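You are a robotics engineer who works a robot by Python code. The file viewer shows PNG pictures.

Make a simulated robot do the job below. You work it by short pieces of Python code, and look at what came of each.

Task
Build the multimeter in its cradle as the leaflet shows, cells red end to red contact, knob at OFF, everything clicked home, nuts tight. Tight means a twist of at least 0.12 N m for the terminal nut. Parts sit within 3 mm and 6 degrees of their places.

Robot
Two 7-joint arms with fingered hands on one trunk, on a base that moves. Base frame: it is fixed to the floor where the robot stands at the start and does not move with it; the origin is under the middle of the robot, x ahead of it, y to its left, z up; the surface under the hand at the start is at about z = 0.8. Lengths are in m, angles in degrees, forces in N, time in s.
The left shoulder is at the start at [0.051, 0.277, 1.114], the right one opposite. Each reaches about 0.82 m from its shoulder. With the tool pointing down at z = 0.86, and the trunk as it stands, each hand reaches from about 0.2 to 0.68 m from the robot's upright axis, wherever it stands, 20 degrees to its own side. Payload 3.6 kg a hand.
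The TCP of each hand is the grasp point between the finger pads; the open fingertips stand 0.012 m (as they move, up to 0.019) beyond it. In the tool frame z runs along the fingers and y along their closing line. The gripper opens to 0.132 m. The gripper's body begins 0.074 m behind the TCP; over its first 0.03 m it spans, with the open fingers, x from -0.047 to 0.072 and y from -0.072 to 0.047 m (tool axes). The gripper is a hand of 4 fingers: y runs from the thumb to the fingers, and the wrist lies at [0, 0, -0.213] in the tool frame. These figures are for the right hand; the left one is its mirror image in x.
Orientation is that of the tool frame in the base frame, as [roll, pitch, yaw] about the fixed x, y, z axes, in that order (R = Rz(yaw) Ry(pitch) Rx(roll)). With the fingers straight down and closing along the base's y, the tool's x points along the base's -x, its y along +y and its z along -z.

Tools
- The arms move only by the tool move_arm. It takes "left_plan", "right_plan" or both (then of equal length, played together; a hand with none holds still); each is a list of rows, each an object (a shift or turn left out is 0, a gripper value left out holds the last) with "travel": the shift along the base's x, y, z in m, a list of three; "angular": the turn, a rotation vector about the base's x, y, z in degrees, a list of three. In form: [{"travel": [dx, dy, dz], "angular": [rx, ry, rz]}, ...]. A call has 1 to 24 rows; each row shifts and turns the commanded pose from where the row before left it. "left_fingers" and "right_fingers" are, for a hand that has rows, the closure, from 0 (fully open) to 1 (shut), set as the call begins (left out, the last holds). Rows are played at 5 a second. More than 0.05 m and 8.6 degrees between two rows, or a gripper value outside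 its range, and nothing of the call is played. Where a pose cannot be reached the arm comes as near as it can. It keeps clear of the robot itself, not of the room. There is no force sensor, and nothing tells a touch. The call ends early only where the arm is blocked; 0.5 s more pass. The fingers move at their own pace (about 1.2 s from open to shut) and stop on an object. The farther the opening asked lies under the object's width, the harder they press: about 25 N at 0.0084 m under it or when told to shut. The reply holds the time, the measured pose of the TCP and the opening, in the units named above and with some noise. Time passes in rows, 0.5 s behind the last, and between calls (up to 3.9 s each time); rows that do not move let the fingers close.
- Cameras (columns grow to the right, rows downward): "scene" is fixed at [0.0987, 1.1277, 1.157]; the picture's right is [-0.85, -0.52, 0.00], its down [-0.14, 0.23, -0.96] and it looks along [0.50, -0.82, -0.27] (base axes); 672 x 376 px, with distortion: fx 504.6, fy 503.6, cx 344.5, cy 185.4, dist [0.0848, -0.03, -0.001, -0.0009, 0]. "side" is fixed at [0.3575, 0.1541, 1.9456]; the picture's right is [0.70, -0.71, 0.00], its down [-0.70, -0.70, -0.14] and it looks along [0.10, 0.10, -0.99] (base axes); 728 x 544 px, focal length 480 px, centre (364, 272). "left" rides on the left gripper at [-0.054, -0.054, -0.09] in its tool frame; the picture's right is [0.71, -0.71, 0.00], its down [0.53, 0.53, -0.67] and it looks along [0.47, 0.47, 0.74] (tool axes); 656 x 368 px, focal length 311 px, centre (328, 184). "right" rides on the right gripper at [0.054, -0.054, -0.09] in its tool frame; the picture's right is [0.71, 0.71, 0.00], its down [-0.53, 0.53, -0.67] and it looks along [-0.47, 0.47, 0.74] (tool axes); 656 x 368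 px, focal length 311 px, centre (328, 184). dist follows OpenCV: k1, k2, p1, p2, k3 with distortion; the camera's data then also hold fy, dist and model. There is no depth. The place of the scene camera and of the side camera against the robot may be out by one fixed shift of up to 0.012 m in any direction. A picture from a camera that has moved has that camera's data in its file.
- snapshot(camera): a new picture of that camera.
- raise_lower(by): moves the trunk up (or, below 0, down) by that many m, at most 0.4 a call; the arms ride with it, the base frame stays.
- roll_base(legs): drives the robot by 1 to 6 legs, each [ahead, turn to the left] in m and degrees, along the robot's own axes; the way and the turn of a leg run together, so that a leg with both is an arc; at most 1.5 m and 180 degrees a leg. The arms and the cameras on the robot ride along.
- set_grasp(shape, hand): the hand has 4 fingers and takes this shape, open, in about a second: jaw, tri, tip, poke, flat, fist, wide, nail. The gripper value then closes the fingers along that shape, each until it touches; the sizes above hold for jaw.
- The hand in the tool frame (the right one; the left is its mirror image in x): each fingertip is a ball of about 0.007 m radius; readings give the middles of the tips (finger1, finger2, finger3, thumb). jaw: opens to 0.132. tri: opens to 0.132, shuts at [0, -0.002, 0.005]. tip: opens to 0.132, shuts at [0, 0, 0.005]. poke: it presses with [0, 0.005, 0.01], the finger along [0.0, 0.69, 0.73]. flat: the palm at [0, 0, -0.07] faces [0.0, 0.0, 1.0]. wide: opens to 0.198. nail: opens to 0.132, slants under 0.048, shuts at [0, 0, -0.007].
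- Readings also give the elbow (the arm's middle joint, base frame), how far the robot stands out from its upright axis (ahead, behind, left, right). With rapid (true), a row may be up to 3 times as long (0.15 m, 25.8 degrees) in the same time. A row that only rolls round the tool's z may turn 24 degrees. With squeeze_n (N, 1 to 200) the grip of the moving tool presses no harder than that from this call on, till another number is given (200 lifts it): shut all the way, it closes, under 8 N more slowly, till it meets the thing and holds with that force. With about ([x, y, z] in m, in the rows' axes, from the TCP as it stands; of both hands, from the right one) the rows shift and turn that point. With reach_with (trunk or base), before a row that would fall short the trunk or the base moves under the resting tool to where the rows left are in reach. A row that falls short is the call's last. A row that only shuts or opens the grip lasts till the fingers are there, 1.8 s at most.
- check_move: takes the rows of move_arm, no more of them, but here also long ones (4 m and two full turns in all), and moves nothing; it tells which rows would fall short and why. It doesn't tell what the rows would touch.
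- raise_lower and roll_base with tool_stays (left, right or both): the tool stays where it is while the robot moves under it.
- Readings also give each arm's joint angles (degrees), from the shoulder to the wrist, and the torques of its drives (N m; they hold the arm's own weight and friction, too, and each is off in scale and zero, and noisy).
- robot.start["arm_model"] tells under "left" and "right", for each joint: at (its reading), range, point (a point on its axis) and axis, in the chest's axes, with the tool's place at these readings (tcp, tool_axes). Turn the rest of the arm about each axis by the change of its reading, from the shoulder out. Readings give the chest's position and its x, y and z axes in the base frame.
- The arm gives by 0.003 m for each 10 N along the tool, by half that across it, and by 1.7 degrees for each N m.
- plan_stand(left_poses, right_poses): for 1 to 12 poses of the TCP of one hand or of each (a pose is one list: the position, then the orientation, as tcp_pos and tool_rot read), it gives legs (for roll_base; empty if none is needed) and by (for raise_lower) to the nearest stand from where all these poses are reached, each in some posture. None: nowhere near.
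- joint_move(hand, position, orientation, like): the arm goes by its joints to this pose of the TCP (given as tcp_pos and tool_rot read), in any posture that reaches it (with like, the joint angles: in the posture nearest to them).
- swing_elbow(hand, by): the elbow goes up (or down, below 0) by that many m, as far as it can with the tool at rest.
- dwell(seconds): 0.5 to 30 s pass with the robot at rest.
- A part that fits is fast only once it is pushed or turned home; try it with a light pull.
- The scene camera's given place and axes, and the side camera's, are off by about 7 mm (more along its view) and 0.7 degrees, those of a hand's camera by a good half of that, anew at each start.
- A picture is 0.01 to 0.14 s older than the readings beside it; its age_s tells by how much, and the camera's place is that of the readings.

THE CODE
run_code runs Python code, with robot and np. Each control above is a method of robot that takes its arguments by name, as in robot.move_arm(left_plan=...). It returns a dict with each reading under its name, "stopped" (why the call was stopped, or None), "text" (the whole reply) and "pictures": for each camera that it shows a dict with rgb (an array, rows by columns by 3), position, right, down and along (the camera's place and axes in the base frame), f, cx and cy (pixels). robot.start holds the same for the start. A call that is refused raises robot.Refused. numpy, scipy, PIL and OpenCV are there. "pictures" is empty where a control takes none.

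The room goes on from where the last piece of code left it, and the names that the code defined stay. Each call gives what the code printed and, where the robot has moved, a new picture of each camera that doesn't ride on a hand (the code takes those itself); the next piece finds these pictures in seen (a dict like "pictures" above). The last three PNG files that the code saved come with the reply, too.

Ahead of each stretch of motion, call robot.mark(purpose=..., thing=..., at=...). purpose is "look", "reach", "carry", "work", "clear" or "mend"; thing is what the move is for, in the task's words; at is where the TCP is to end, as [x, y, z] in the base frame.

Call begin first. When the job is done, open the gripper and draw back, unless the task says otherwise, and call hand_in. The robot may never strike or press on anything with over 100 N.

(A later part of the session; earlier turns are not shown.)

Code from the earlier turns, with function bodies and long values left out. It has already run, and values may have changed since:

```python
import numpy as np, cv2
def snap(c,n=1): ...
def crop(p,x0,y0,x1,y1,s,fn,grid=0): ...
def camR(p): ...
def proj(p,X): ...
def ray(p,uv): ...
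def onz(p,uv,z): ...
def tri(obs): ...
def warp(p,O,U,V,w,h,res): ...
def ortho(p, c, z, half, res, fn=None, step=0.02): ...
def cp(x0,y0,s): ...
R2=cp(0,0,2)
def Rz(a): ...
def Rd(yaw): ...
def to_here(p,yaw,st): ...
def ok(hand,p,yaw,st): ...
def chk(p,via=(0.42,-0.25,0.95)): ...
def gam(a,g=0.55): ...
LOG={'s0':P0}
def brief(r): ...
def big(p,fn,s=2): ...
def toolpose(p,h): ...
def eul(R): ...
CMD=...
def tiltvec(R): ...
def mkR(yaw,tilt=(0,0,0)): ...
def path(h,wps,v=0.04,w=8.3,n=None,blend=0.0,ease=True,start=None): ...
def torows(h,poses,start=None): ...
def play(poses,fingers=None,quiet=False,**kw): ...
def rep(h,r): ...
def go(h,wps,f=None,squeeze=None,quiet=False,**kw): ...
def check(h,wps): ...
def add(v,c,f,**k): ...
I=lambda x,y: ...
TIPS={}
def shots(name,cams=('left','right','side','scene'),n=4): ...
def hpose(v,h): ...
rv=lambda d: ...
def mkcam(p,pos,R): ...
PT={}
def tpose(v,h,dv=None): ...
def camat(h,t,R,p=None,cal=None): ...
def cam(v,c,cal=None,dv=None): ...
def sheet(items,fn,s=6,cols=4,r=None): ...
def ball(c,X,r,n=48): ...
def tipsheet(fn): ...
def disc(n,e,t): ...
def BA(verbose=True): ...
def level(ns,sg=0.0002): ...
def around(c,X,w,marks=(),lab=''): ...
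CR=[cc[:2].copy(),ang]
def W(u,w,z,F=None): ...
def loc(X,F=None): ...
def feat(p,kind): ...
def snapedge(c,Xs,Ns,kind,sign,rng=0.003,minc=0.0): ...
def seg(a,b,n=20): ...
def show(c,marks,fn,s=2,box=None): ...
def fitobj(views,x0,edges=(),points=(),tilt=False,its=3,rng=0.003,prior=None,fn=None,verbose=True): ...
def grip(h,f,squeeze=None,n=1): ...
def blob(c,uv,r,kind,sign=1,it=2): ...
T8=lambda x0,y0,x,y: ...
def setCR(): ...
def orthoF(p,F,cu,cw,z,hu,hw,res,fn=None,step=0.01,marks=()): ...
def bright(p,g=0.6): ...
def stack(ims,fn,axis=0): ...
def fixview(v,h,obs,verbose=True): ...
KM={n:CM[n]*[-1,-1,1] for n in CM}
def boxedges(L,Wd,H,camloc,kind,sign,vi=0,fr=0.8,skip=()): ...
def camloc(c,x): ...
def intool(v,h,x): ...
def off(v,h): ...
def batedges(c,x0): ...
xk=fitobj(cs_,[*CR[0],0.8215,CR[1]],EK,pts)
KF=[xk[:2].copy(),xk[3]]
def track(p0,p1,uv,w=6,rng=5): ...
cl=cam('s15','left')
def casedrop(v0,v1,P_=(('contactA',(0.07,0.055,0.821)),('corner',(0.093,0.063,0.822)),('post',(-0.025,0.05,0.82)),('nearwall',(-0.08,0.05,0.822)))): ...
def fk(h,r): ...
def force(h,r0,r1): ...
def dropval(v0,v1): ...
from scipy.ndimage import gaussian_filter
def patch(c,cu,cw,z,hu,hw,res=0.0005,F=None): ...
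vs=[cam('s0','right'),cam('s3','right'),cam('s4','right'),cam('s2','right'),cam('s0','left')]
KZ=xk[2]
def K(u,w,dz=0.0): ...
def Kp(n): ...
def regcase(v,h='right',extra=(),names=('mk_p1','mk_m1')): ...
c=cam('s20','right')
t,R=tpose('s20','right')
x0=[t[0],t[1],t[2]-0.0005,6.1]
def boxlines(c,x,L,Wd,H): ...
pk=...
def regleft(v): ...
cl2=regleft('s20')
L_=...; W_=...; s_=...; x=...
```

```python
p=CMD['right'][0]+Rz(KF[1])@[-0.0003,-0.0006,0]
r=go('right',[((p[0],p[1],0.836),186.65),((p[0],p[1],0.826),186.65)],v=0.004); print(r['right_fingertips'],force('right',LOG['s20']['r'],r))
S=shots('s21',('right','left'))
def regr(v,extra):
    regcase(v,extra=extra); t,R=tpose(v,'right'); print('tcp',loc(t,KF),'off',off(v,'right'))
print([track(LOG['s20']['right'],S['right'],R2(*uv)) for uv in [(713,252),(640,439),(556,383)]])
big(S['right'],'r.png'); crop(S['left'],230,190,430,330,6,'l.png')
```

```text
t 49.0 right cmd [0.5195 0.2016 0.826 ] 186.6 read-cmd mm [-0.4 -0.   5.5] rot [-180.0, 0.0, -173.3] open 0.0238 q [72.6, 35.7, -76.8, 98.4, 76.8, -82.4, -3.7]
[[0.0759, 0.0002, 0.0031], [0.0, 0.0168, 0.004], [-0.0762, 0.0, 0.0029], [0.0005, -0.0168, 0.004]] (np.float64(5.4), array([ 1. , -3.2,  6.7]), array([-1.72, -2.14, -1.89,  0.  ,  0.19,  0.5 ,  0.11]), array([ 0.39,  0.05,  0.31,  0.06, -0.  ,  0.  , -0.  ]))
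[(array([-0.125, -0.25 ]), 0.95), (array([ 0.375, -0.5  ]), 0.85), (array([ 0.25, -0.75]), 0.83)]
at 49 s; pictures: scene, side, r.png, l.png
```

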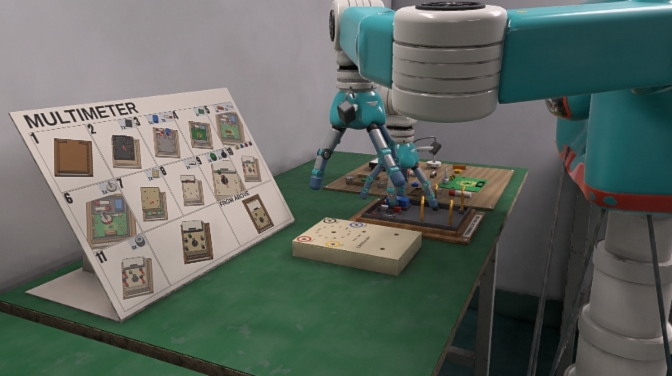

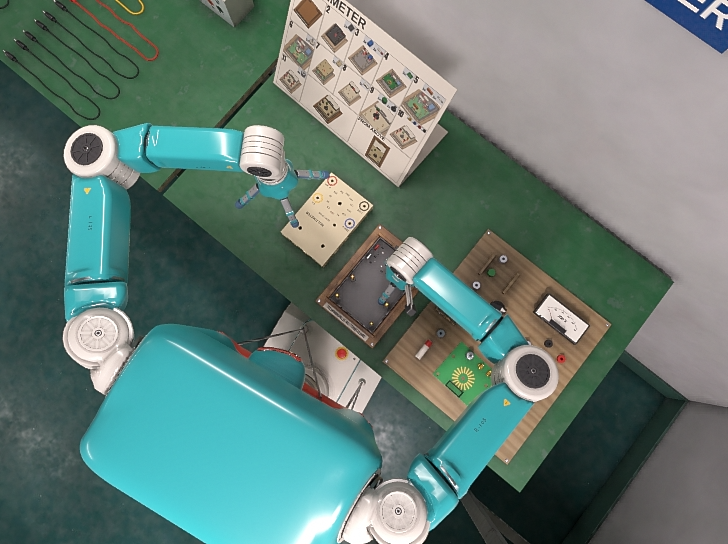

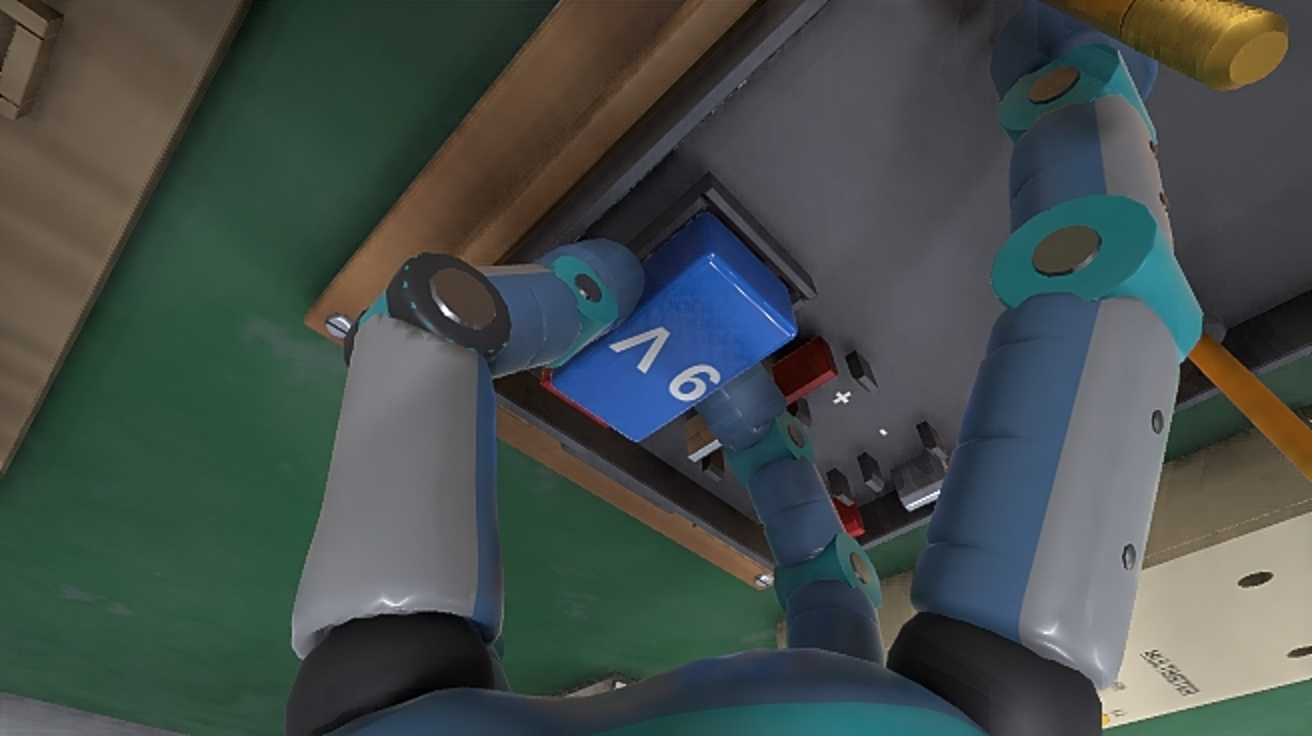

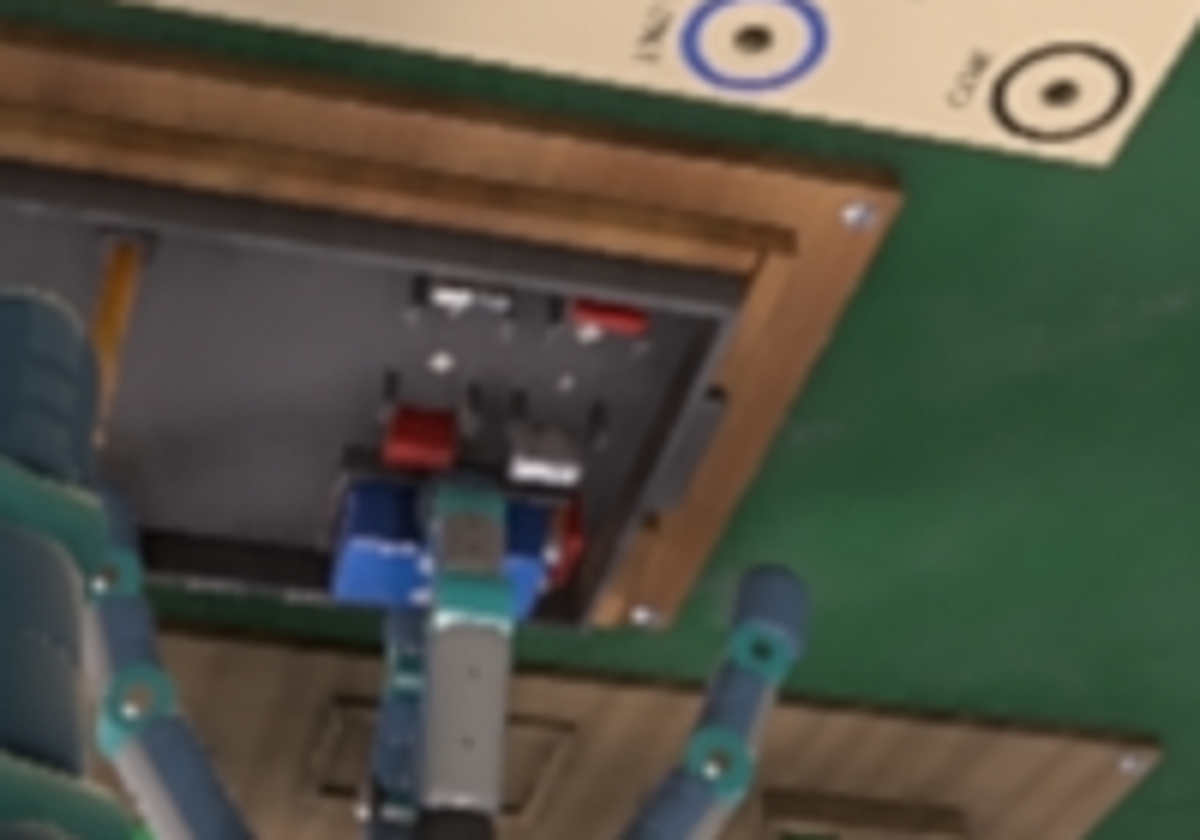

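```python
robot.mark(purpose='work',thing='9 V battery',at=[float(p[0]),float(p[1]),0.826])
def prog(v,ref):
    regcase(v); t,R=tpose(v,'right'); print('tcp',loc(t,KF),'force',force('right',LOG[ref]['r'],LOG[v]['r'])[:2],LOG[v]['r']['right_fingertips'])
prog('s21','s20')
r=go('right',[((p[0],p[1],0.820),186.65)],v=0.002)
S=shots('s22',('right','left')); prog('s22','s20')
print([track(LOG['s20']['right'],S['right'],R2(*uv)) for uv in [(713,252),(640,439),(556,383)]])
big(S['right'],'r.png')
```

```text
view s21 right [ 0.52 -1.51 -0.93 -0.01 -0.   -0.  ] res [-0.1 -0.1 -0.1 -0.1]
tcp [ 0.0538 -0.0345  0.8298] force (np.float64(5.4), array([ 1. , -3.2,  6.7])) [[0.0759, 0.0002, 0.0031], [0.0, 0.0168, 0.004], [-0.0762, 0.0, 0.0029], [0.0005, -0.0168, 0.004]]
t 49.9 right cmd [0.5195 0.2016 0.82  ] 186.6 read-cmd mm [-0.3  0.1 11.2] rot [179.7, 0.3, -173.3] open 0.0241 q [72.7, 35.6, -77.6, 98.2, 76.6, -81.5, -3.7]
view s22 right [ 0.29 -2.42 -1.36 -0.02 -0.    0.  ] res [-0.2 -0.1  0.  -0.1]
tcp [ 0.0537 -0.0347  0.8296] force (np.float64(19.6), array([-1.2, -6.5, 23.7])) [[0.0759, 0.0002, 0.0031], [0.0, 0.0168, 0.004], [-0.0762, 0.0, 0.0029], [-0.0003, -0.0155, 0.0038]]
[(array([0.125, 0.125]), 0.95), (array([ 0.875, -0.125]), 0.84), (array([ 0.375, -0.5  ]), 0.82)]
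at 50 s; pictures: scene, side, r.png
```

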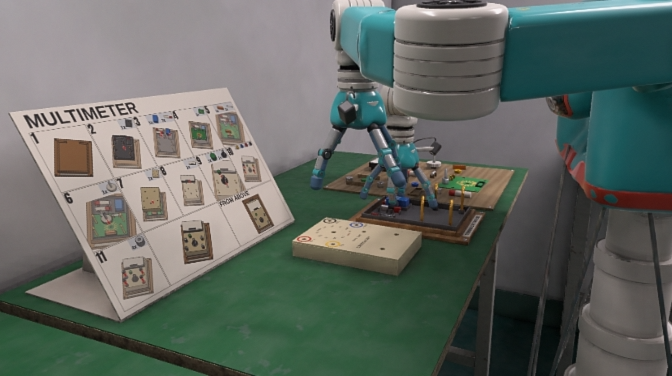

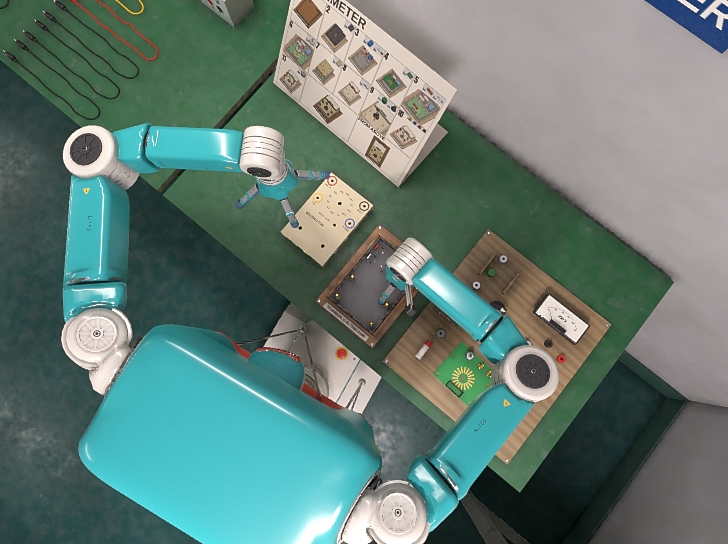

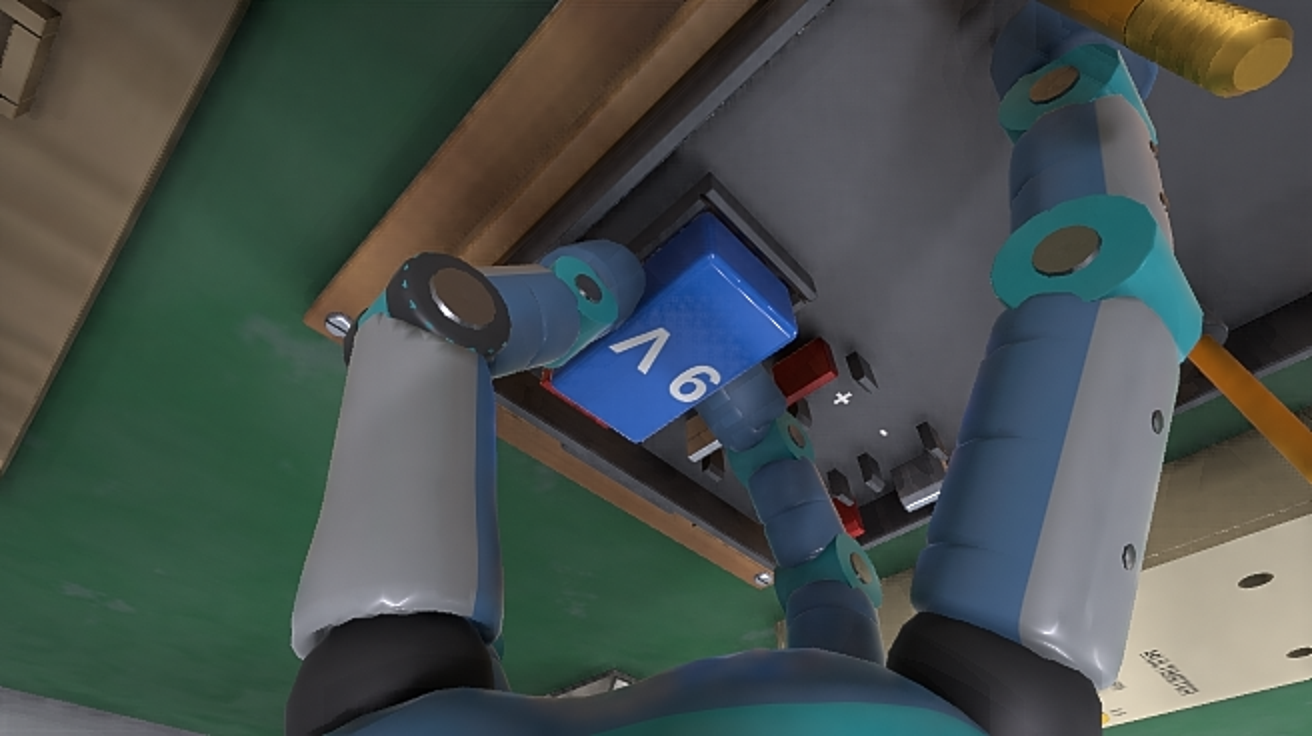

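```python
def fo(opening): return float(np.clip(1-opening/0.132,0,1))
r=go('right',[((p[0],p[1],0.830),186.65)],v=0.01,quiet=True)
r=play({'right':[tuple(CMD['right'])]+path('right',[((p[0],p[1],0.852),186.65)],v=0.012)},{'right':fo(0.034)}); print(r['right_fingertips'])
S=shots('s23',('right','left')); regcase('s23'); c=cam('s23','right'); cl2=regleft('s23')
L_,W_,H_=.0445*.985,.026*.985,.016*.985
def batfit(c,cl2,x0,tilt=False):
    E=boxedges(L_,W_,H_,camloc(c,x0),'blue',-1,skip=('ym','xm'))+[(0,(-L_/2,-W_/2,-.002),(-L_/2,-W_/2,-0.001),(0,0,0),'blue',-1)][:0]
    E+=[(1,(-L_/2,-.01,0),(-L_/2,.01,0),(-1,0,0),'blue',-1),(1,(-.02,-W_/2,0),(.02,-W_/2,0),(0,-1,0),'blue',-1)]
    return fitobj([c,cl2],x0,E,rng=0.004,tilt=tilt)
x0=[*K(.0537,-.0343)[:2],0.829,KF[1]]
x=batfit(c,cl2,x0); print(loc(x[:3],KF))
sheet([(c,(265,60,425,230),boxlines(c,x,L_,W_,H_),''),(cl2,(270,235,360,325),boxlines(cl2,x,L_,W_,H_),'')],'a.png',r=800)
```

```text
t 52.1 right cmd [0.5195 0.2016 0.852 ] 186.6 read-cmd mm [-1.  -1.3  0.5] rot [179.9, 0.0, -173.2] open 0.0339 q [74.5, 36.8, -75.9, 99.9, 78.9, -83.6, -3.1]
[[0.0921, -0.0001, -0.0059], [-0.0004, 0.0233, 0.0054], [-0.0921, 0.0, -0.0055], [-0.0003, -0.0226, 0.0051]]
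view s23 right [ 0.2  -0.75 -0.45 -0.01 -0.    0.  ] res [-0.1 -0.1 -0.  -0.1]
fit [0.518  0.1982 0.8278] [6.39 0.   0.  ] sd [0.14 0.15 0.19 0.45] res px [-0.1, -0.05, 0.25, 0.08]
[ 0.0528 -0.0359  0.8278]
at 52 s; pictures: scene, side, a.png
```

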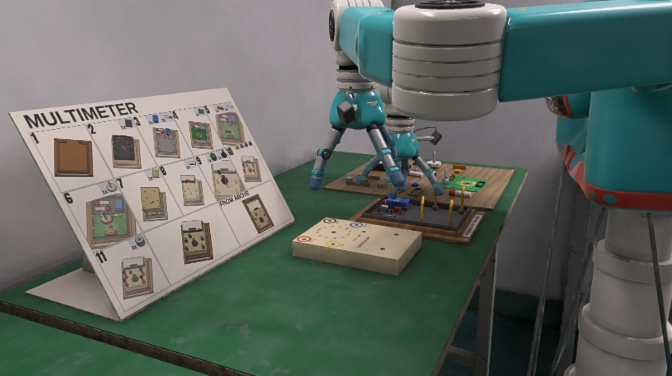

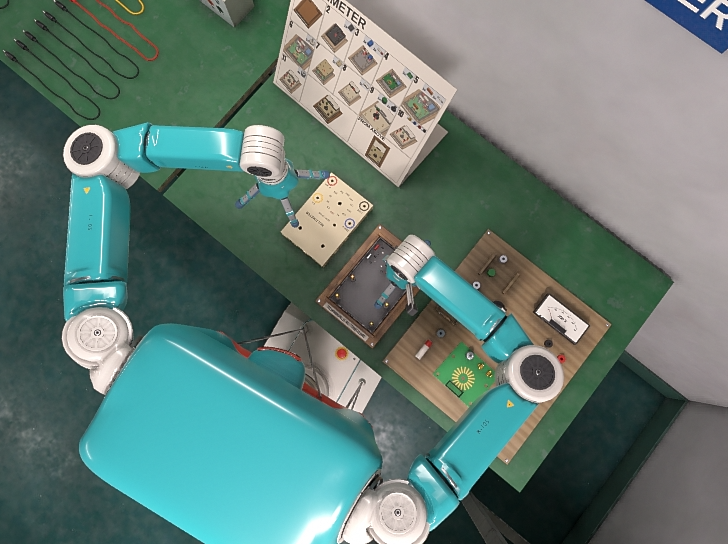

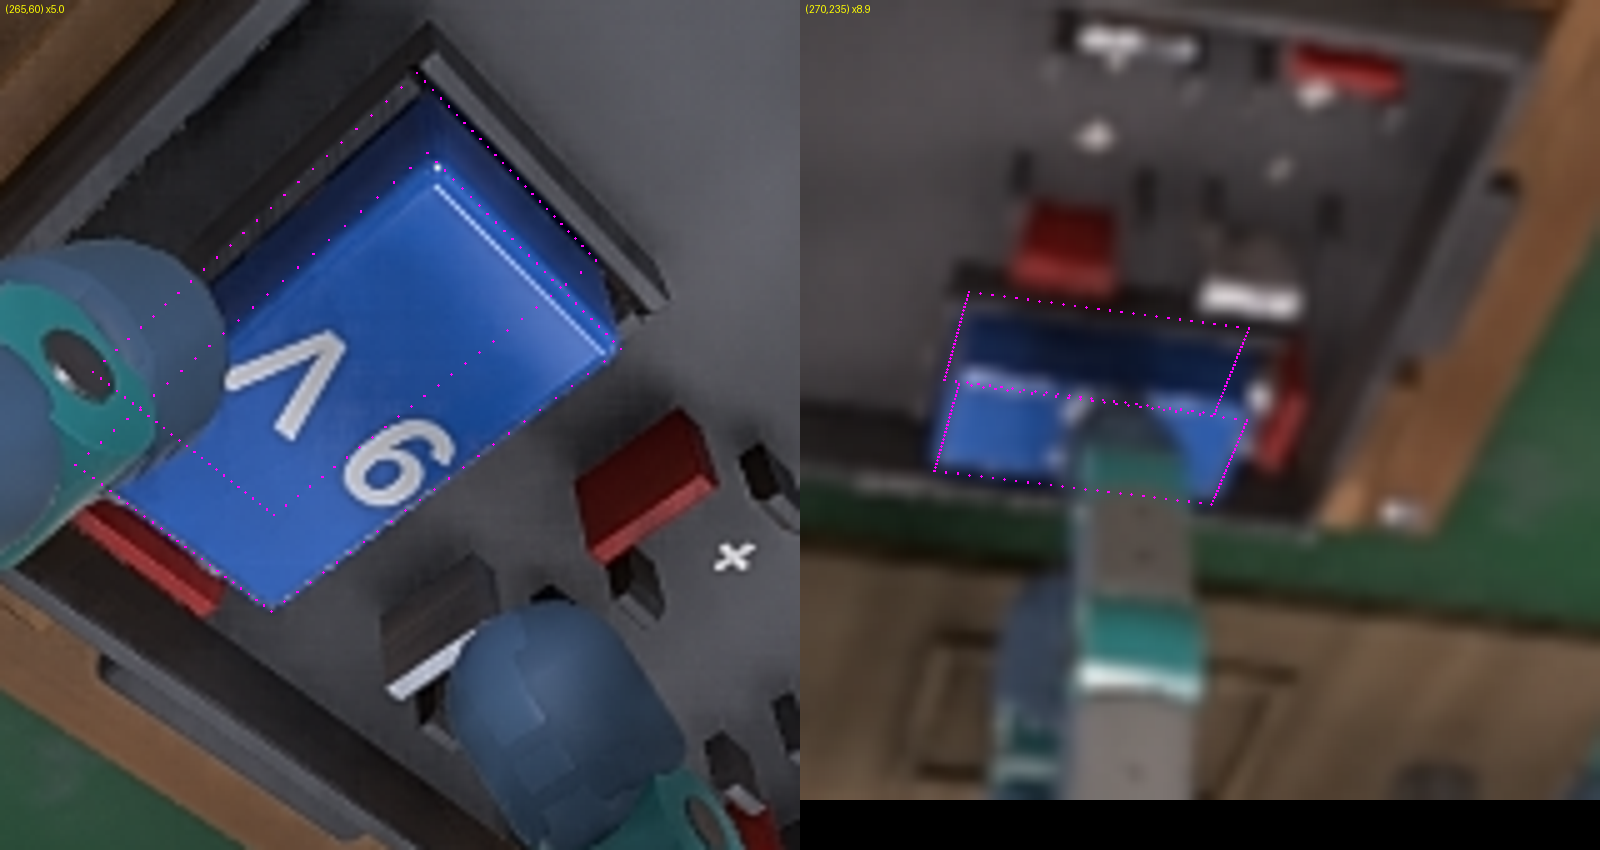

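```python
r=play({'right':path('right',[((p[0],p[1],0.843),186.65)],n=3)},{'right':0.985},squeeze_n=25)
S=shots('s24',('right','left'))
r=go('right',[((p[0],p[1],0.829),186.65)],v=0.003)
S=shots('s25',('right','left')); prog('s24','s24'); prog('s25','s24')
def dzleft(v0,v1,Xs,w=5):
    ref=np.mean([track(LOG[v0]['left'],LOG[v1]['left'],proj(cl,PT[n]))[0] for n in('cr_fl','cr_nl','blue','blk')],0); out=[]
    for X in Xs:
        u=proj(cl,X); d,sc=track(LOG[v0]['left'],LOG[v1]['left'],u,w=w); J=proj(cl,X+[0,0,0.001])-u; out.append((round(float((d-ref)@J/(J@J)),2),sc))
    return out
print(dzleft('s23','s25',[K(.034,-.024,.004),K(.072,-.022,.004),K(.042,0,0),K(.07,.055,0)]))
sheet([(LOG[v]['left'],(270,235,360,325),[],v) for v in('s23','s24','s25')],'a.png',s=6); big(S['right'],'r.png')
```

```text
t 53.2 right cmd [0.5195 0.2016 0.843 ] 186.6 read-cmd mm [-1.6 -1.4 -0.1] rot [179.9, 0.0, -173.2] open 0.0094 q [73.8, 36.3, -76.4, 99.4, 78.1, -83.0, -3.2]
t 55.3 right cmd [0.5195 0.2016 0.829 ] 186.6 read-cmd mm [-0.6  1.2 11.5] rot [179.6, 0.4, -173.3] open 0.0002 q [73.4, 36.0, -76.5, 98.8, 77.3, -82.5, -3.5]
view s24 right [ 0.65 -0.24 -0.    0.   -0.   -0.  ] res [-0.2 -0.1  0.1  0.1]
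tcp [ 0.0537 -0.0343  0.8434] force (np.float64(-0.0), array([0., 0., 0.])) [[0.0961, 0.0002, -0.0099], [0.0, 0.0111, 0.0049], [-0.096, 0.001, -0.0109], [0.0006, -0.0127, 0.0047]]
view s25 right [ 0.6  -1.01 -0.48 -0.01 -0.   -0.  ] res [-0.3 -0.1  0.1 -0.1]
tcp [ 0.0542 -0.0321  0.8407] force (np.float64(24.7), array([ 0.7, -2.4, 25.7])) [[0.0772, -0.0001, 0.0028], [-0.0001, 0.0018, 0.0045], [-0.0783, 0.0001, 0.003], [0.0003, -0.0042, 0.0035]]
[(-0.25, 0.97), (-0.41, 0.97), (-0.04, 0.98), (-0.05, 0.99)]
at 55 s; pictures: scene, side, a.png, r.png
```

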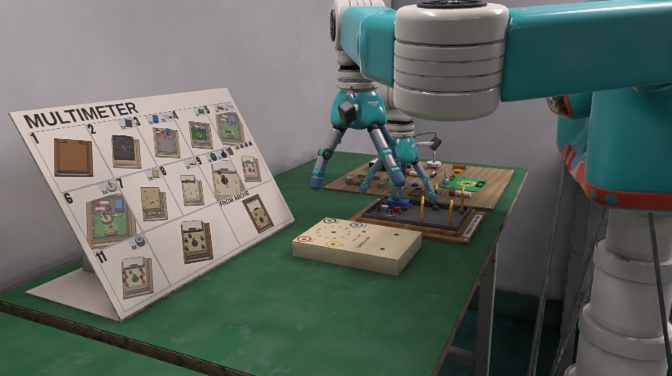

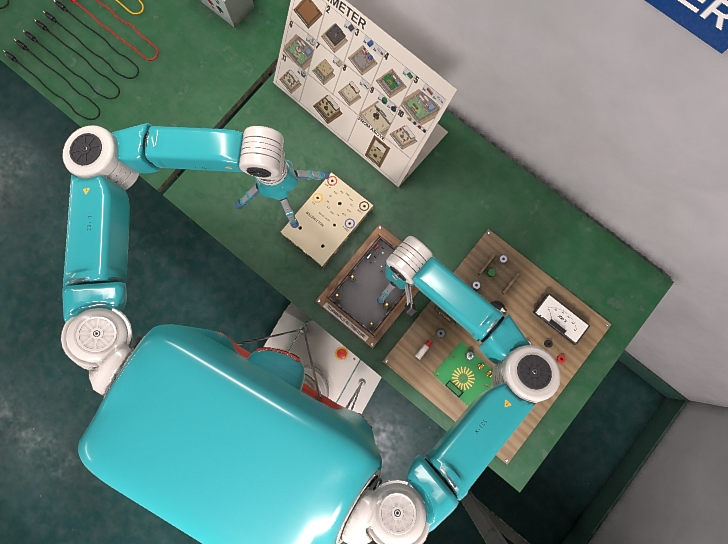

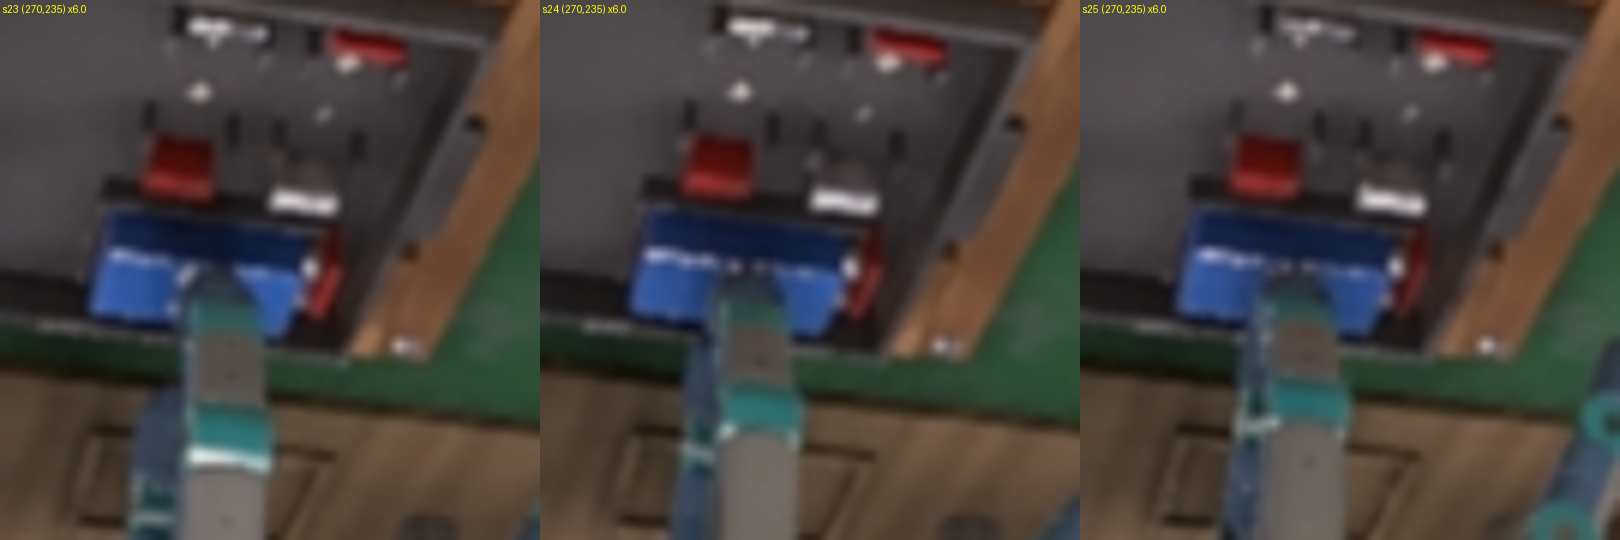

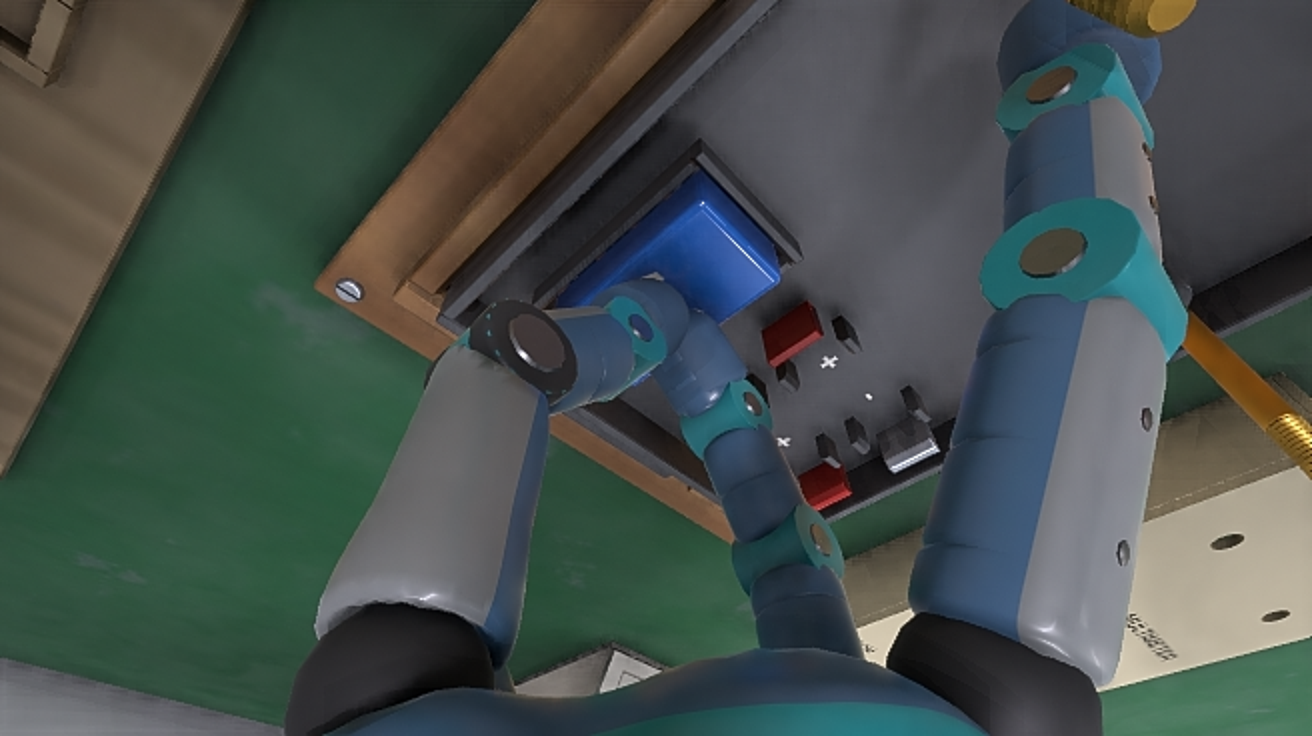

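```python
r=go('right',[((p[0],p[1],0.846),186.65)],v=0.012,quiet=True)
r=play({'right':[tuple(CMD['right'])]*2+path('right',[((p[0],p[1],0.8305),186.65)],v=0.006)},{'right':fo(0.033)})
r=grip('right',1.0,3)
S=shots('s26',('right','left'))
r=go('right',[((p[0],p[1],0.8365),186.65)],v=0.002); print(r['right_fingertips'])
S=shots('s27',('right','left')); prog('s26','s26'); prog('s27','s26')
print(dzleft('s26','s27',[K(.034,-.024,.004),K(.072,-.022,.004),K(.042,0,0),K(.07,.055,0)]))
sheet([(LOG[v]['left'],(270,235,360,325),[],v) for v in('s26','s27')]+[(LOG[v]['right'],(255,70,435,250),[],v) for v in('s26','s27')],'a.png',r=600,cols=2)
```

```text
t 58.5 right cmd [0.5195 0.2016 0.8305] 186.6 read-cmd mm [-0.9 -1.3  0.2] rot [179.9, 0.0, -173.2] open 0.0326 q [72.5, 35.6, -77.0, 98.4, 76.7, -82.1, -3.6]
t 59.6 right cmd [0.5195 0.2016 0.8305] 186.6 read-cmd mm [-1.  -1.7  0.2] rot [179.9, 0.0, -173.2] open 0.0206 q [72.5, 35.7, -77.0, 98.4, 76.7, -82.1, -3.6]
tips [[0.0909, -0.0002, -0.0057], [-0.0003, 0.0183, 0.0064], [-0.0909, 0.0001, -0.0052], [0.0008, -0.0165, 0.0067]]
t 60.8 right cmd [0.5195 0.2016 0.8365] 186.6 read-cmd mm [ 0.2 -1.2 -0.9] rot [179.9, 0.0, -173.2] open 0.0205 q [73.0, 36.0, -76.5, 98.8, 77.2, -82.7, -3.6]
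[[0.087, 0.0, -0.0013], [0.0, 0.0187, 0.0061], [-0.087, -0.0002, -0.0023], [0.0009, -0.0174, 0.0047]]
view s26 right [ 0.09 -0.62 -0.46 -0.01 -0.    0.  ] res [-0.1 -0.   0.  -0.1]
tcp [ 0.0537 -0.034   0.8304] force (np.float64(-0.0), array([0., 0., 0.])) [[0.0909, -0.0002, -0.0057], [-0.0003, 0.0183, 0.0064], [-0.0909, 0.0001, -0.0052], [0.0008, -0.0165, 0.0067]]
view s27 right [ 0.29 -0.68 -0.39 -0.01 -0.    0.  ] res [-0.1 -0.1  0.  -0. ]
tcp [ 0.0542 -0.0345  0.8364] force (np.float64(-3.5), array([-0.1,  0.8, -3.9])) [[0.087, 0.0, -0.0013], [0.0, 0.0187, 0.0061], [-0.087, -0.0002, -0.0023], [0.0009, -0.0174, 0.0047]]
[(5.67, 0.98), (5.56, 0.94), (0.31, 0.9), (0.0, 0.99)]
at 61 s; pictures: scene, side, a.png
```

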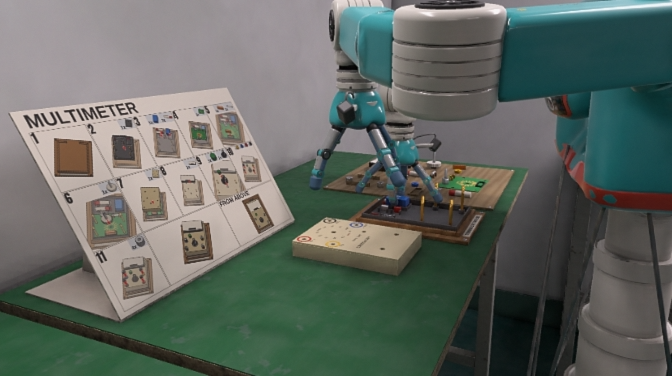

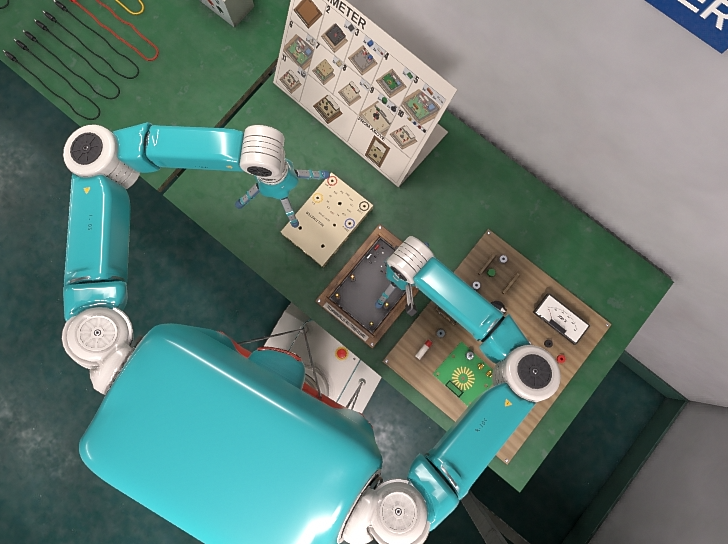

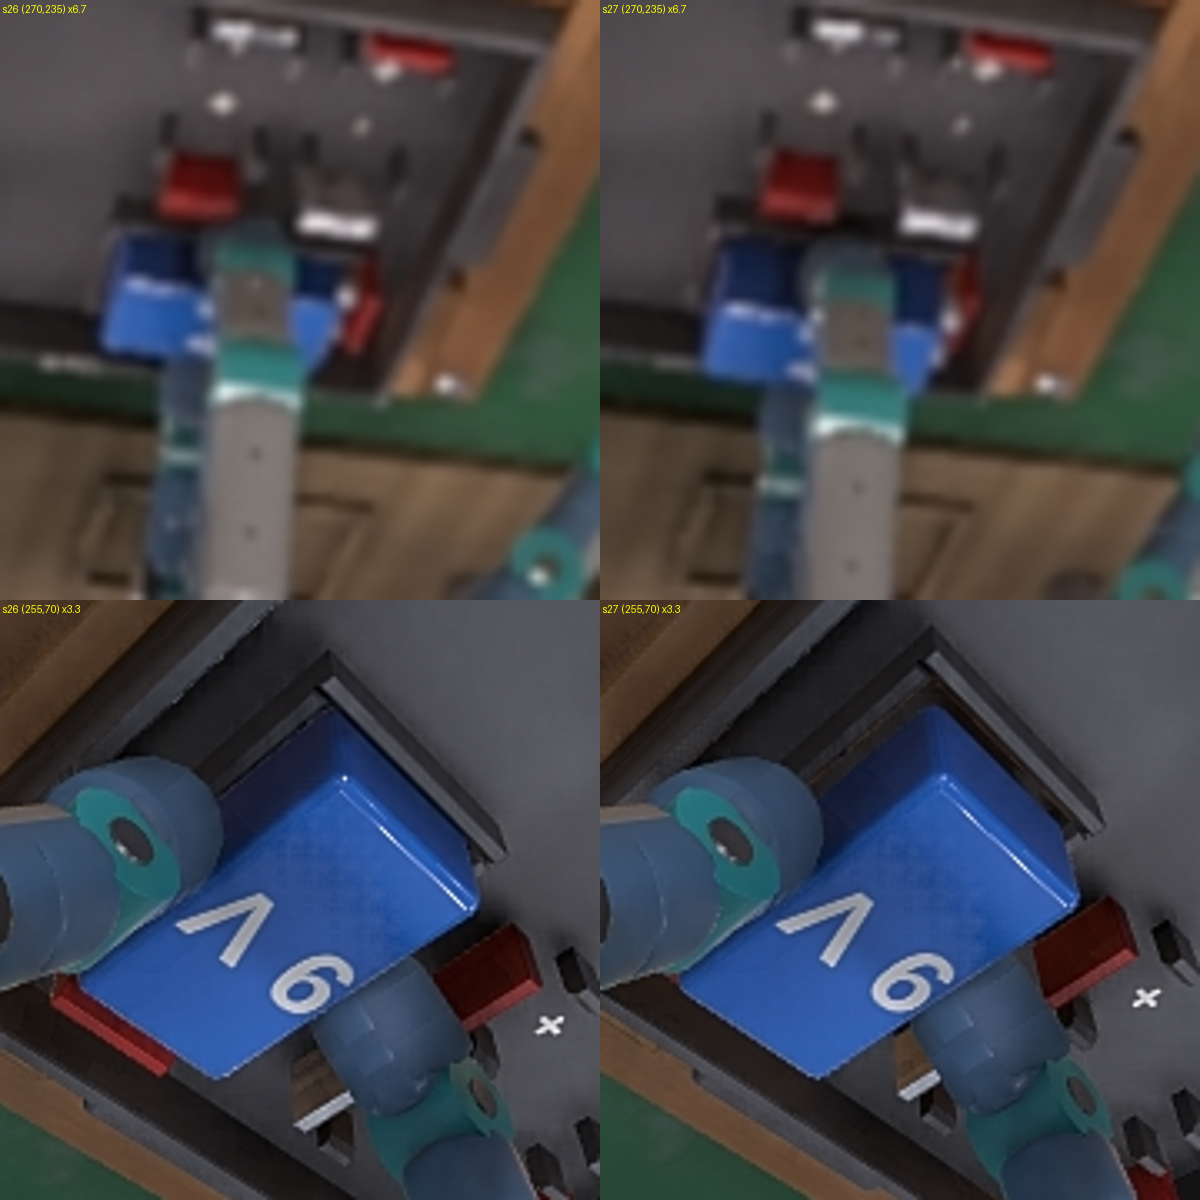

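```python
W0=[np.zeros(2),0.0]
def planez(c1,c2,x,y,hx,hy,zs=np.arange(0.790,0.812,0.0004),res=0.0005):
    s=[(patch(c1,x,y,z,hx,hy,res,W0)*patch(c2,x,y,z,hx,hy,res,W0)).mean() for z in zs]; return round(zs[np.argmax(s)],4),round(max(s),2),round(min(s),2)
cL={v:cam(v,'left') for v in('s0','s2','s3','s4','s5','s6','s10','s11')}
for v0,v1,x,y in[('s3','s5',0.36,0.735),('s4','s6',0.36,0.735),('s2','s4',0.36,0.735),('s2','s5',0.36,0.735),('s3','s5',0.30,0.66),('s2','s4',0.305,0.66)]:
    print(v0,v1,x,y,planez(cL[v0],cL[v1],x,y,0.02,0.025))
print('near cradle',planez(cL['s10'],cam('s15','right'),0.65,0.2,0.03,0.03),planez(cam('s2','right'),cam('s15','right'),0.65,0.2,0.03,0.03),planez(cam('s2','right'),cL['s10'],0.65,0.2,0.03,0.03))
stack([ortho(cL[v],(0.36,0.70),0.80,0.08,0.0003) for v in('s2','s3','s5')],'a.png',1)
crop(bright(LOG['s7']['scene']),215,280,400,340,8,'b.png')
```

```text
s3 s5 0.36 0.735 (np.float64(0.8112), np.float64(0.08), np.float64(-0.04))
s4 s6 0.36 0.735 (np.float64(0.79), np.float64(0.13), np.float64(-0.08))
s2 s4 0.36 0.735 (np.float64(0.798), np.float64(0.79), np.float64(-0.3))
s2 s5 0.36 0.735 (np.float64(0.7984), np.float64(0.1), np.float64(-0.07))
s3 s5 0.3 0.66 (np.float64(0.806), np.float64(0.23), np.float64(-0.07))
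s2 s4 0.305 0.66 (np.float64(0.8052), np.float64(0.32), np.float64(0.07))
near cradle (np.float64(0.7972), np.float64(0.17), np.float64(-0.03)) (np.float64(0.812), np.float64(0.13), np.float64(0.08)) (np.float64(0.798), np.float64(0.29), np.float64(-0.0))
at 61 s; pictures: a.png, b.png
```

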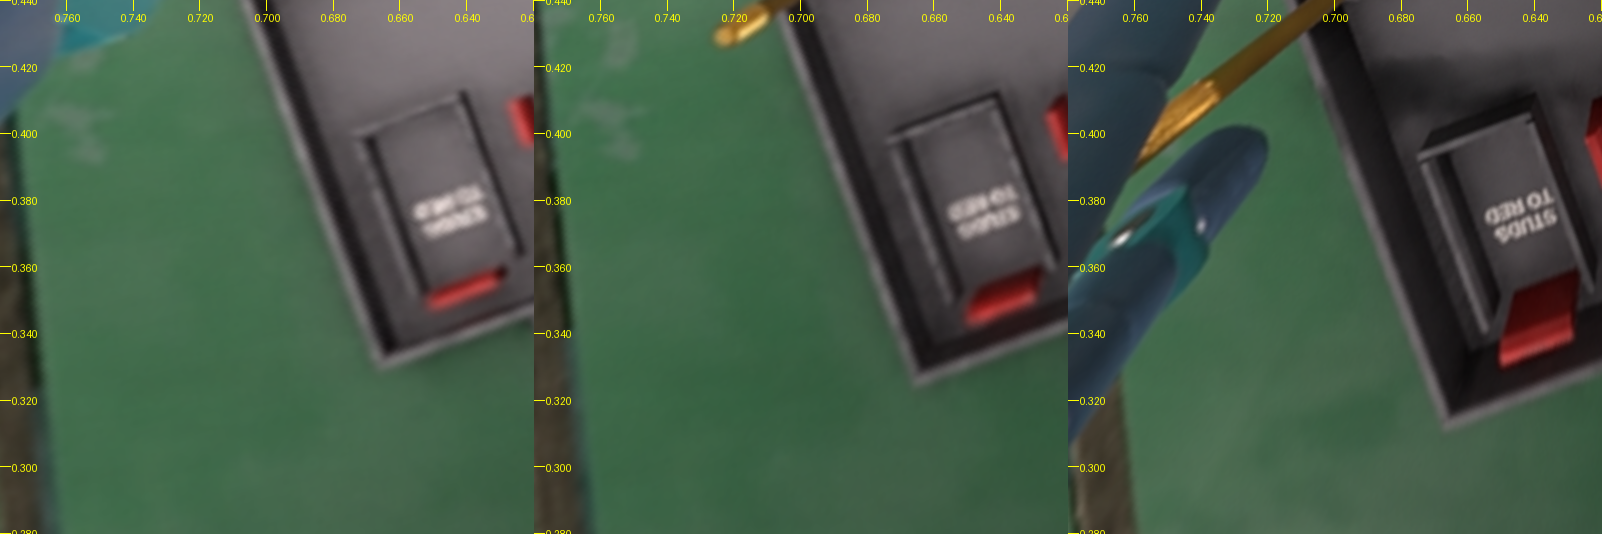

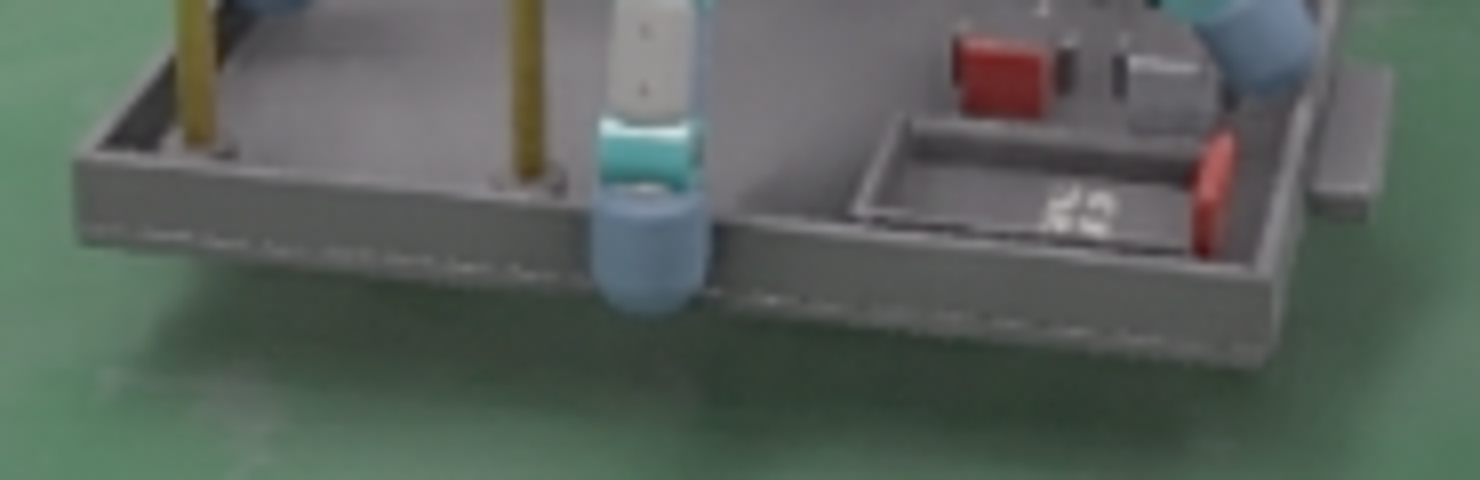

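```python
robot.mark(purpose='work',thing='9 V battery',at=[float(p[0]),float(p[1]),0.830])
r=go('right',[((p[0],p[1],0.846),186.65)],v=0.005,f=1.0,squeeze=25)
S=shots('s28',('right','left')); regcase('s28'); c=cam('s28','right'); cl2=regleft('s28'); t,R=tpose('s28','right')
E=boxedges(L_,W_,H_,camloc(c,[t[0],t[1],t[2],6.1]),'blue',-1,skip=('yp','ym'))+[(0,(0.006,W_/2,0),(.019,W_/2,0),(0,1,0),'blue',-1),(0,(-0.02,W_/2,0),(-.014,W_/2,0),(0,1,0),'blue',-1)]
E+=[(1,(-L_/2,-.01,0),(-L_/2,.01,0),(-1,0,0),'blue',-1),(1,(-.02,-W_/2,0),(-.012,-W_/2,0),(0,-1,0),'blue',-1),(1,(-.02,W_/2,-H_),(-.01,W_/2,-H_),(0,1,0),'blue',-1),(1,(.01,W_/2,-H_),(.02,W_/2,-H_),(0,1,0),'blue',-1)]
x=fitobj([c,cl2],[t[0],t[1],t[2]-0.003,6.1],E,rng=0.004); print(intool('s28','right',x),loc(x[:3],KF),x[3]-KF[1],r['right_fingertips'])
sheet([(c,(265,60,425,230),boxlines(c,x,L_,W_,H_),''),(cl2,(270,235,360,325),boxlines(cl2,x,L_,W_,H_),'')],'a.png',r=700)
```

```text
t 61.8 right cmd [0.5195 0.2016 0.846 ] 186.6 read-cmd mm [-1.2 -1.4  0.1] rot [179.9, 0.0, -173.2] open 0.0205 q [73.7, 36.4, -75.9, 99.5, 78.1, -83.5, -3.3]
view s28 right [ 0.19 -0.28 -0.12 -0.   -0.   -0.  ] res [-0.1 -0.1  0.1  0. ]
fit [0.5179 0.2007 0.8439] [6.05 0.   0.  ] sd [0.07 0.09 0.09 0.23] res px [-0.04, -0.04, -0.11, 0.07, 0.24, -0.01, -0.01, 0.06]
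(array([0.0011, 0.0006, 0.0021]), np.float64(179.28538736148948)) [ 0.0529 -0.0335  0.8439] -0.10228339252345453 [[0.077, -0.0005, 0.0034], [-0.0002, 0.0183, 0.0048], [-0.0779, 0.0003, 0.0017], [0.0, -0.0146, 0.0035]]
at 62 s; pictures: scene, side, a.png
```

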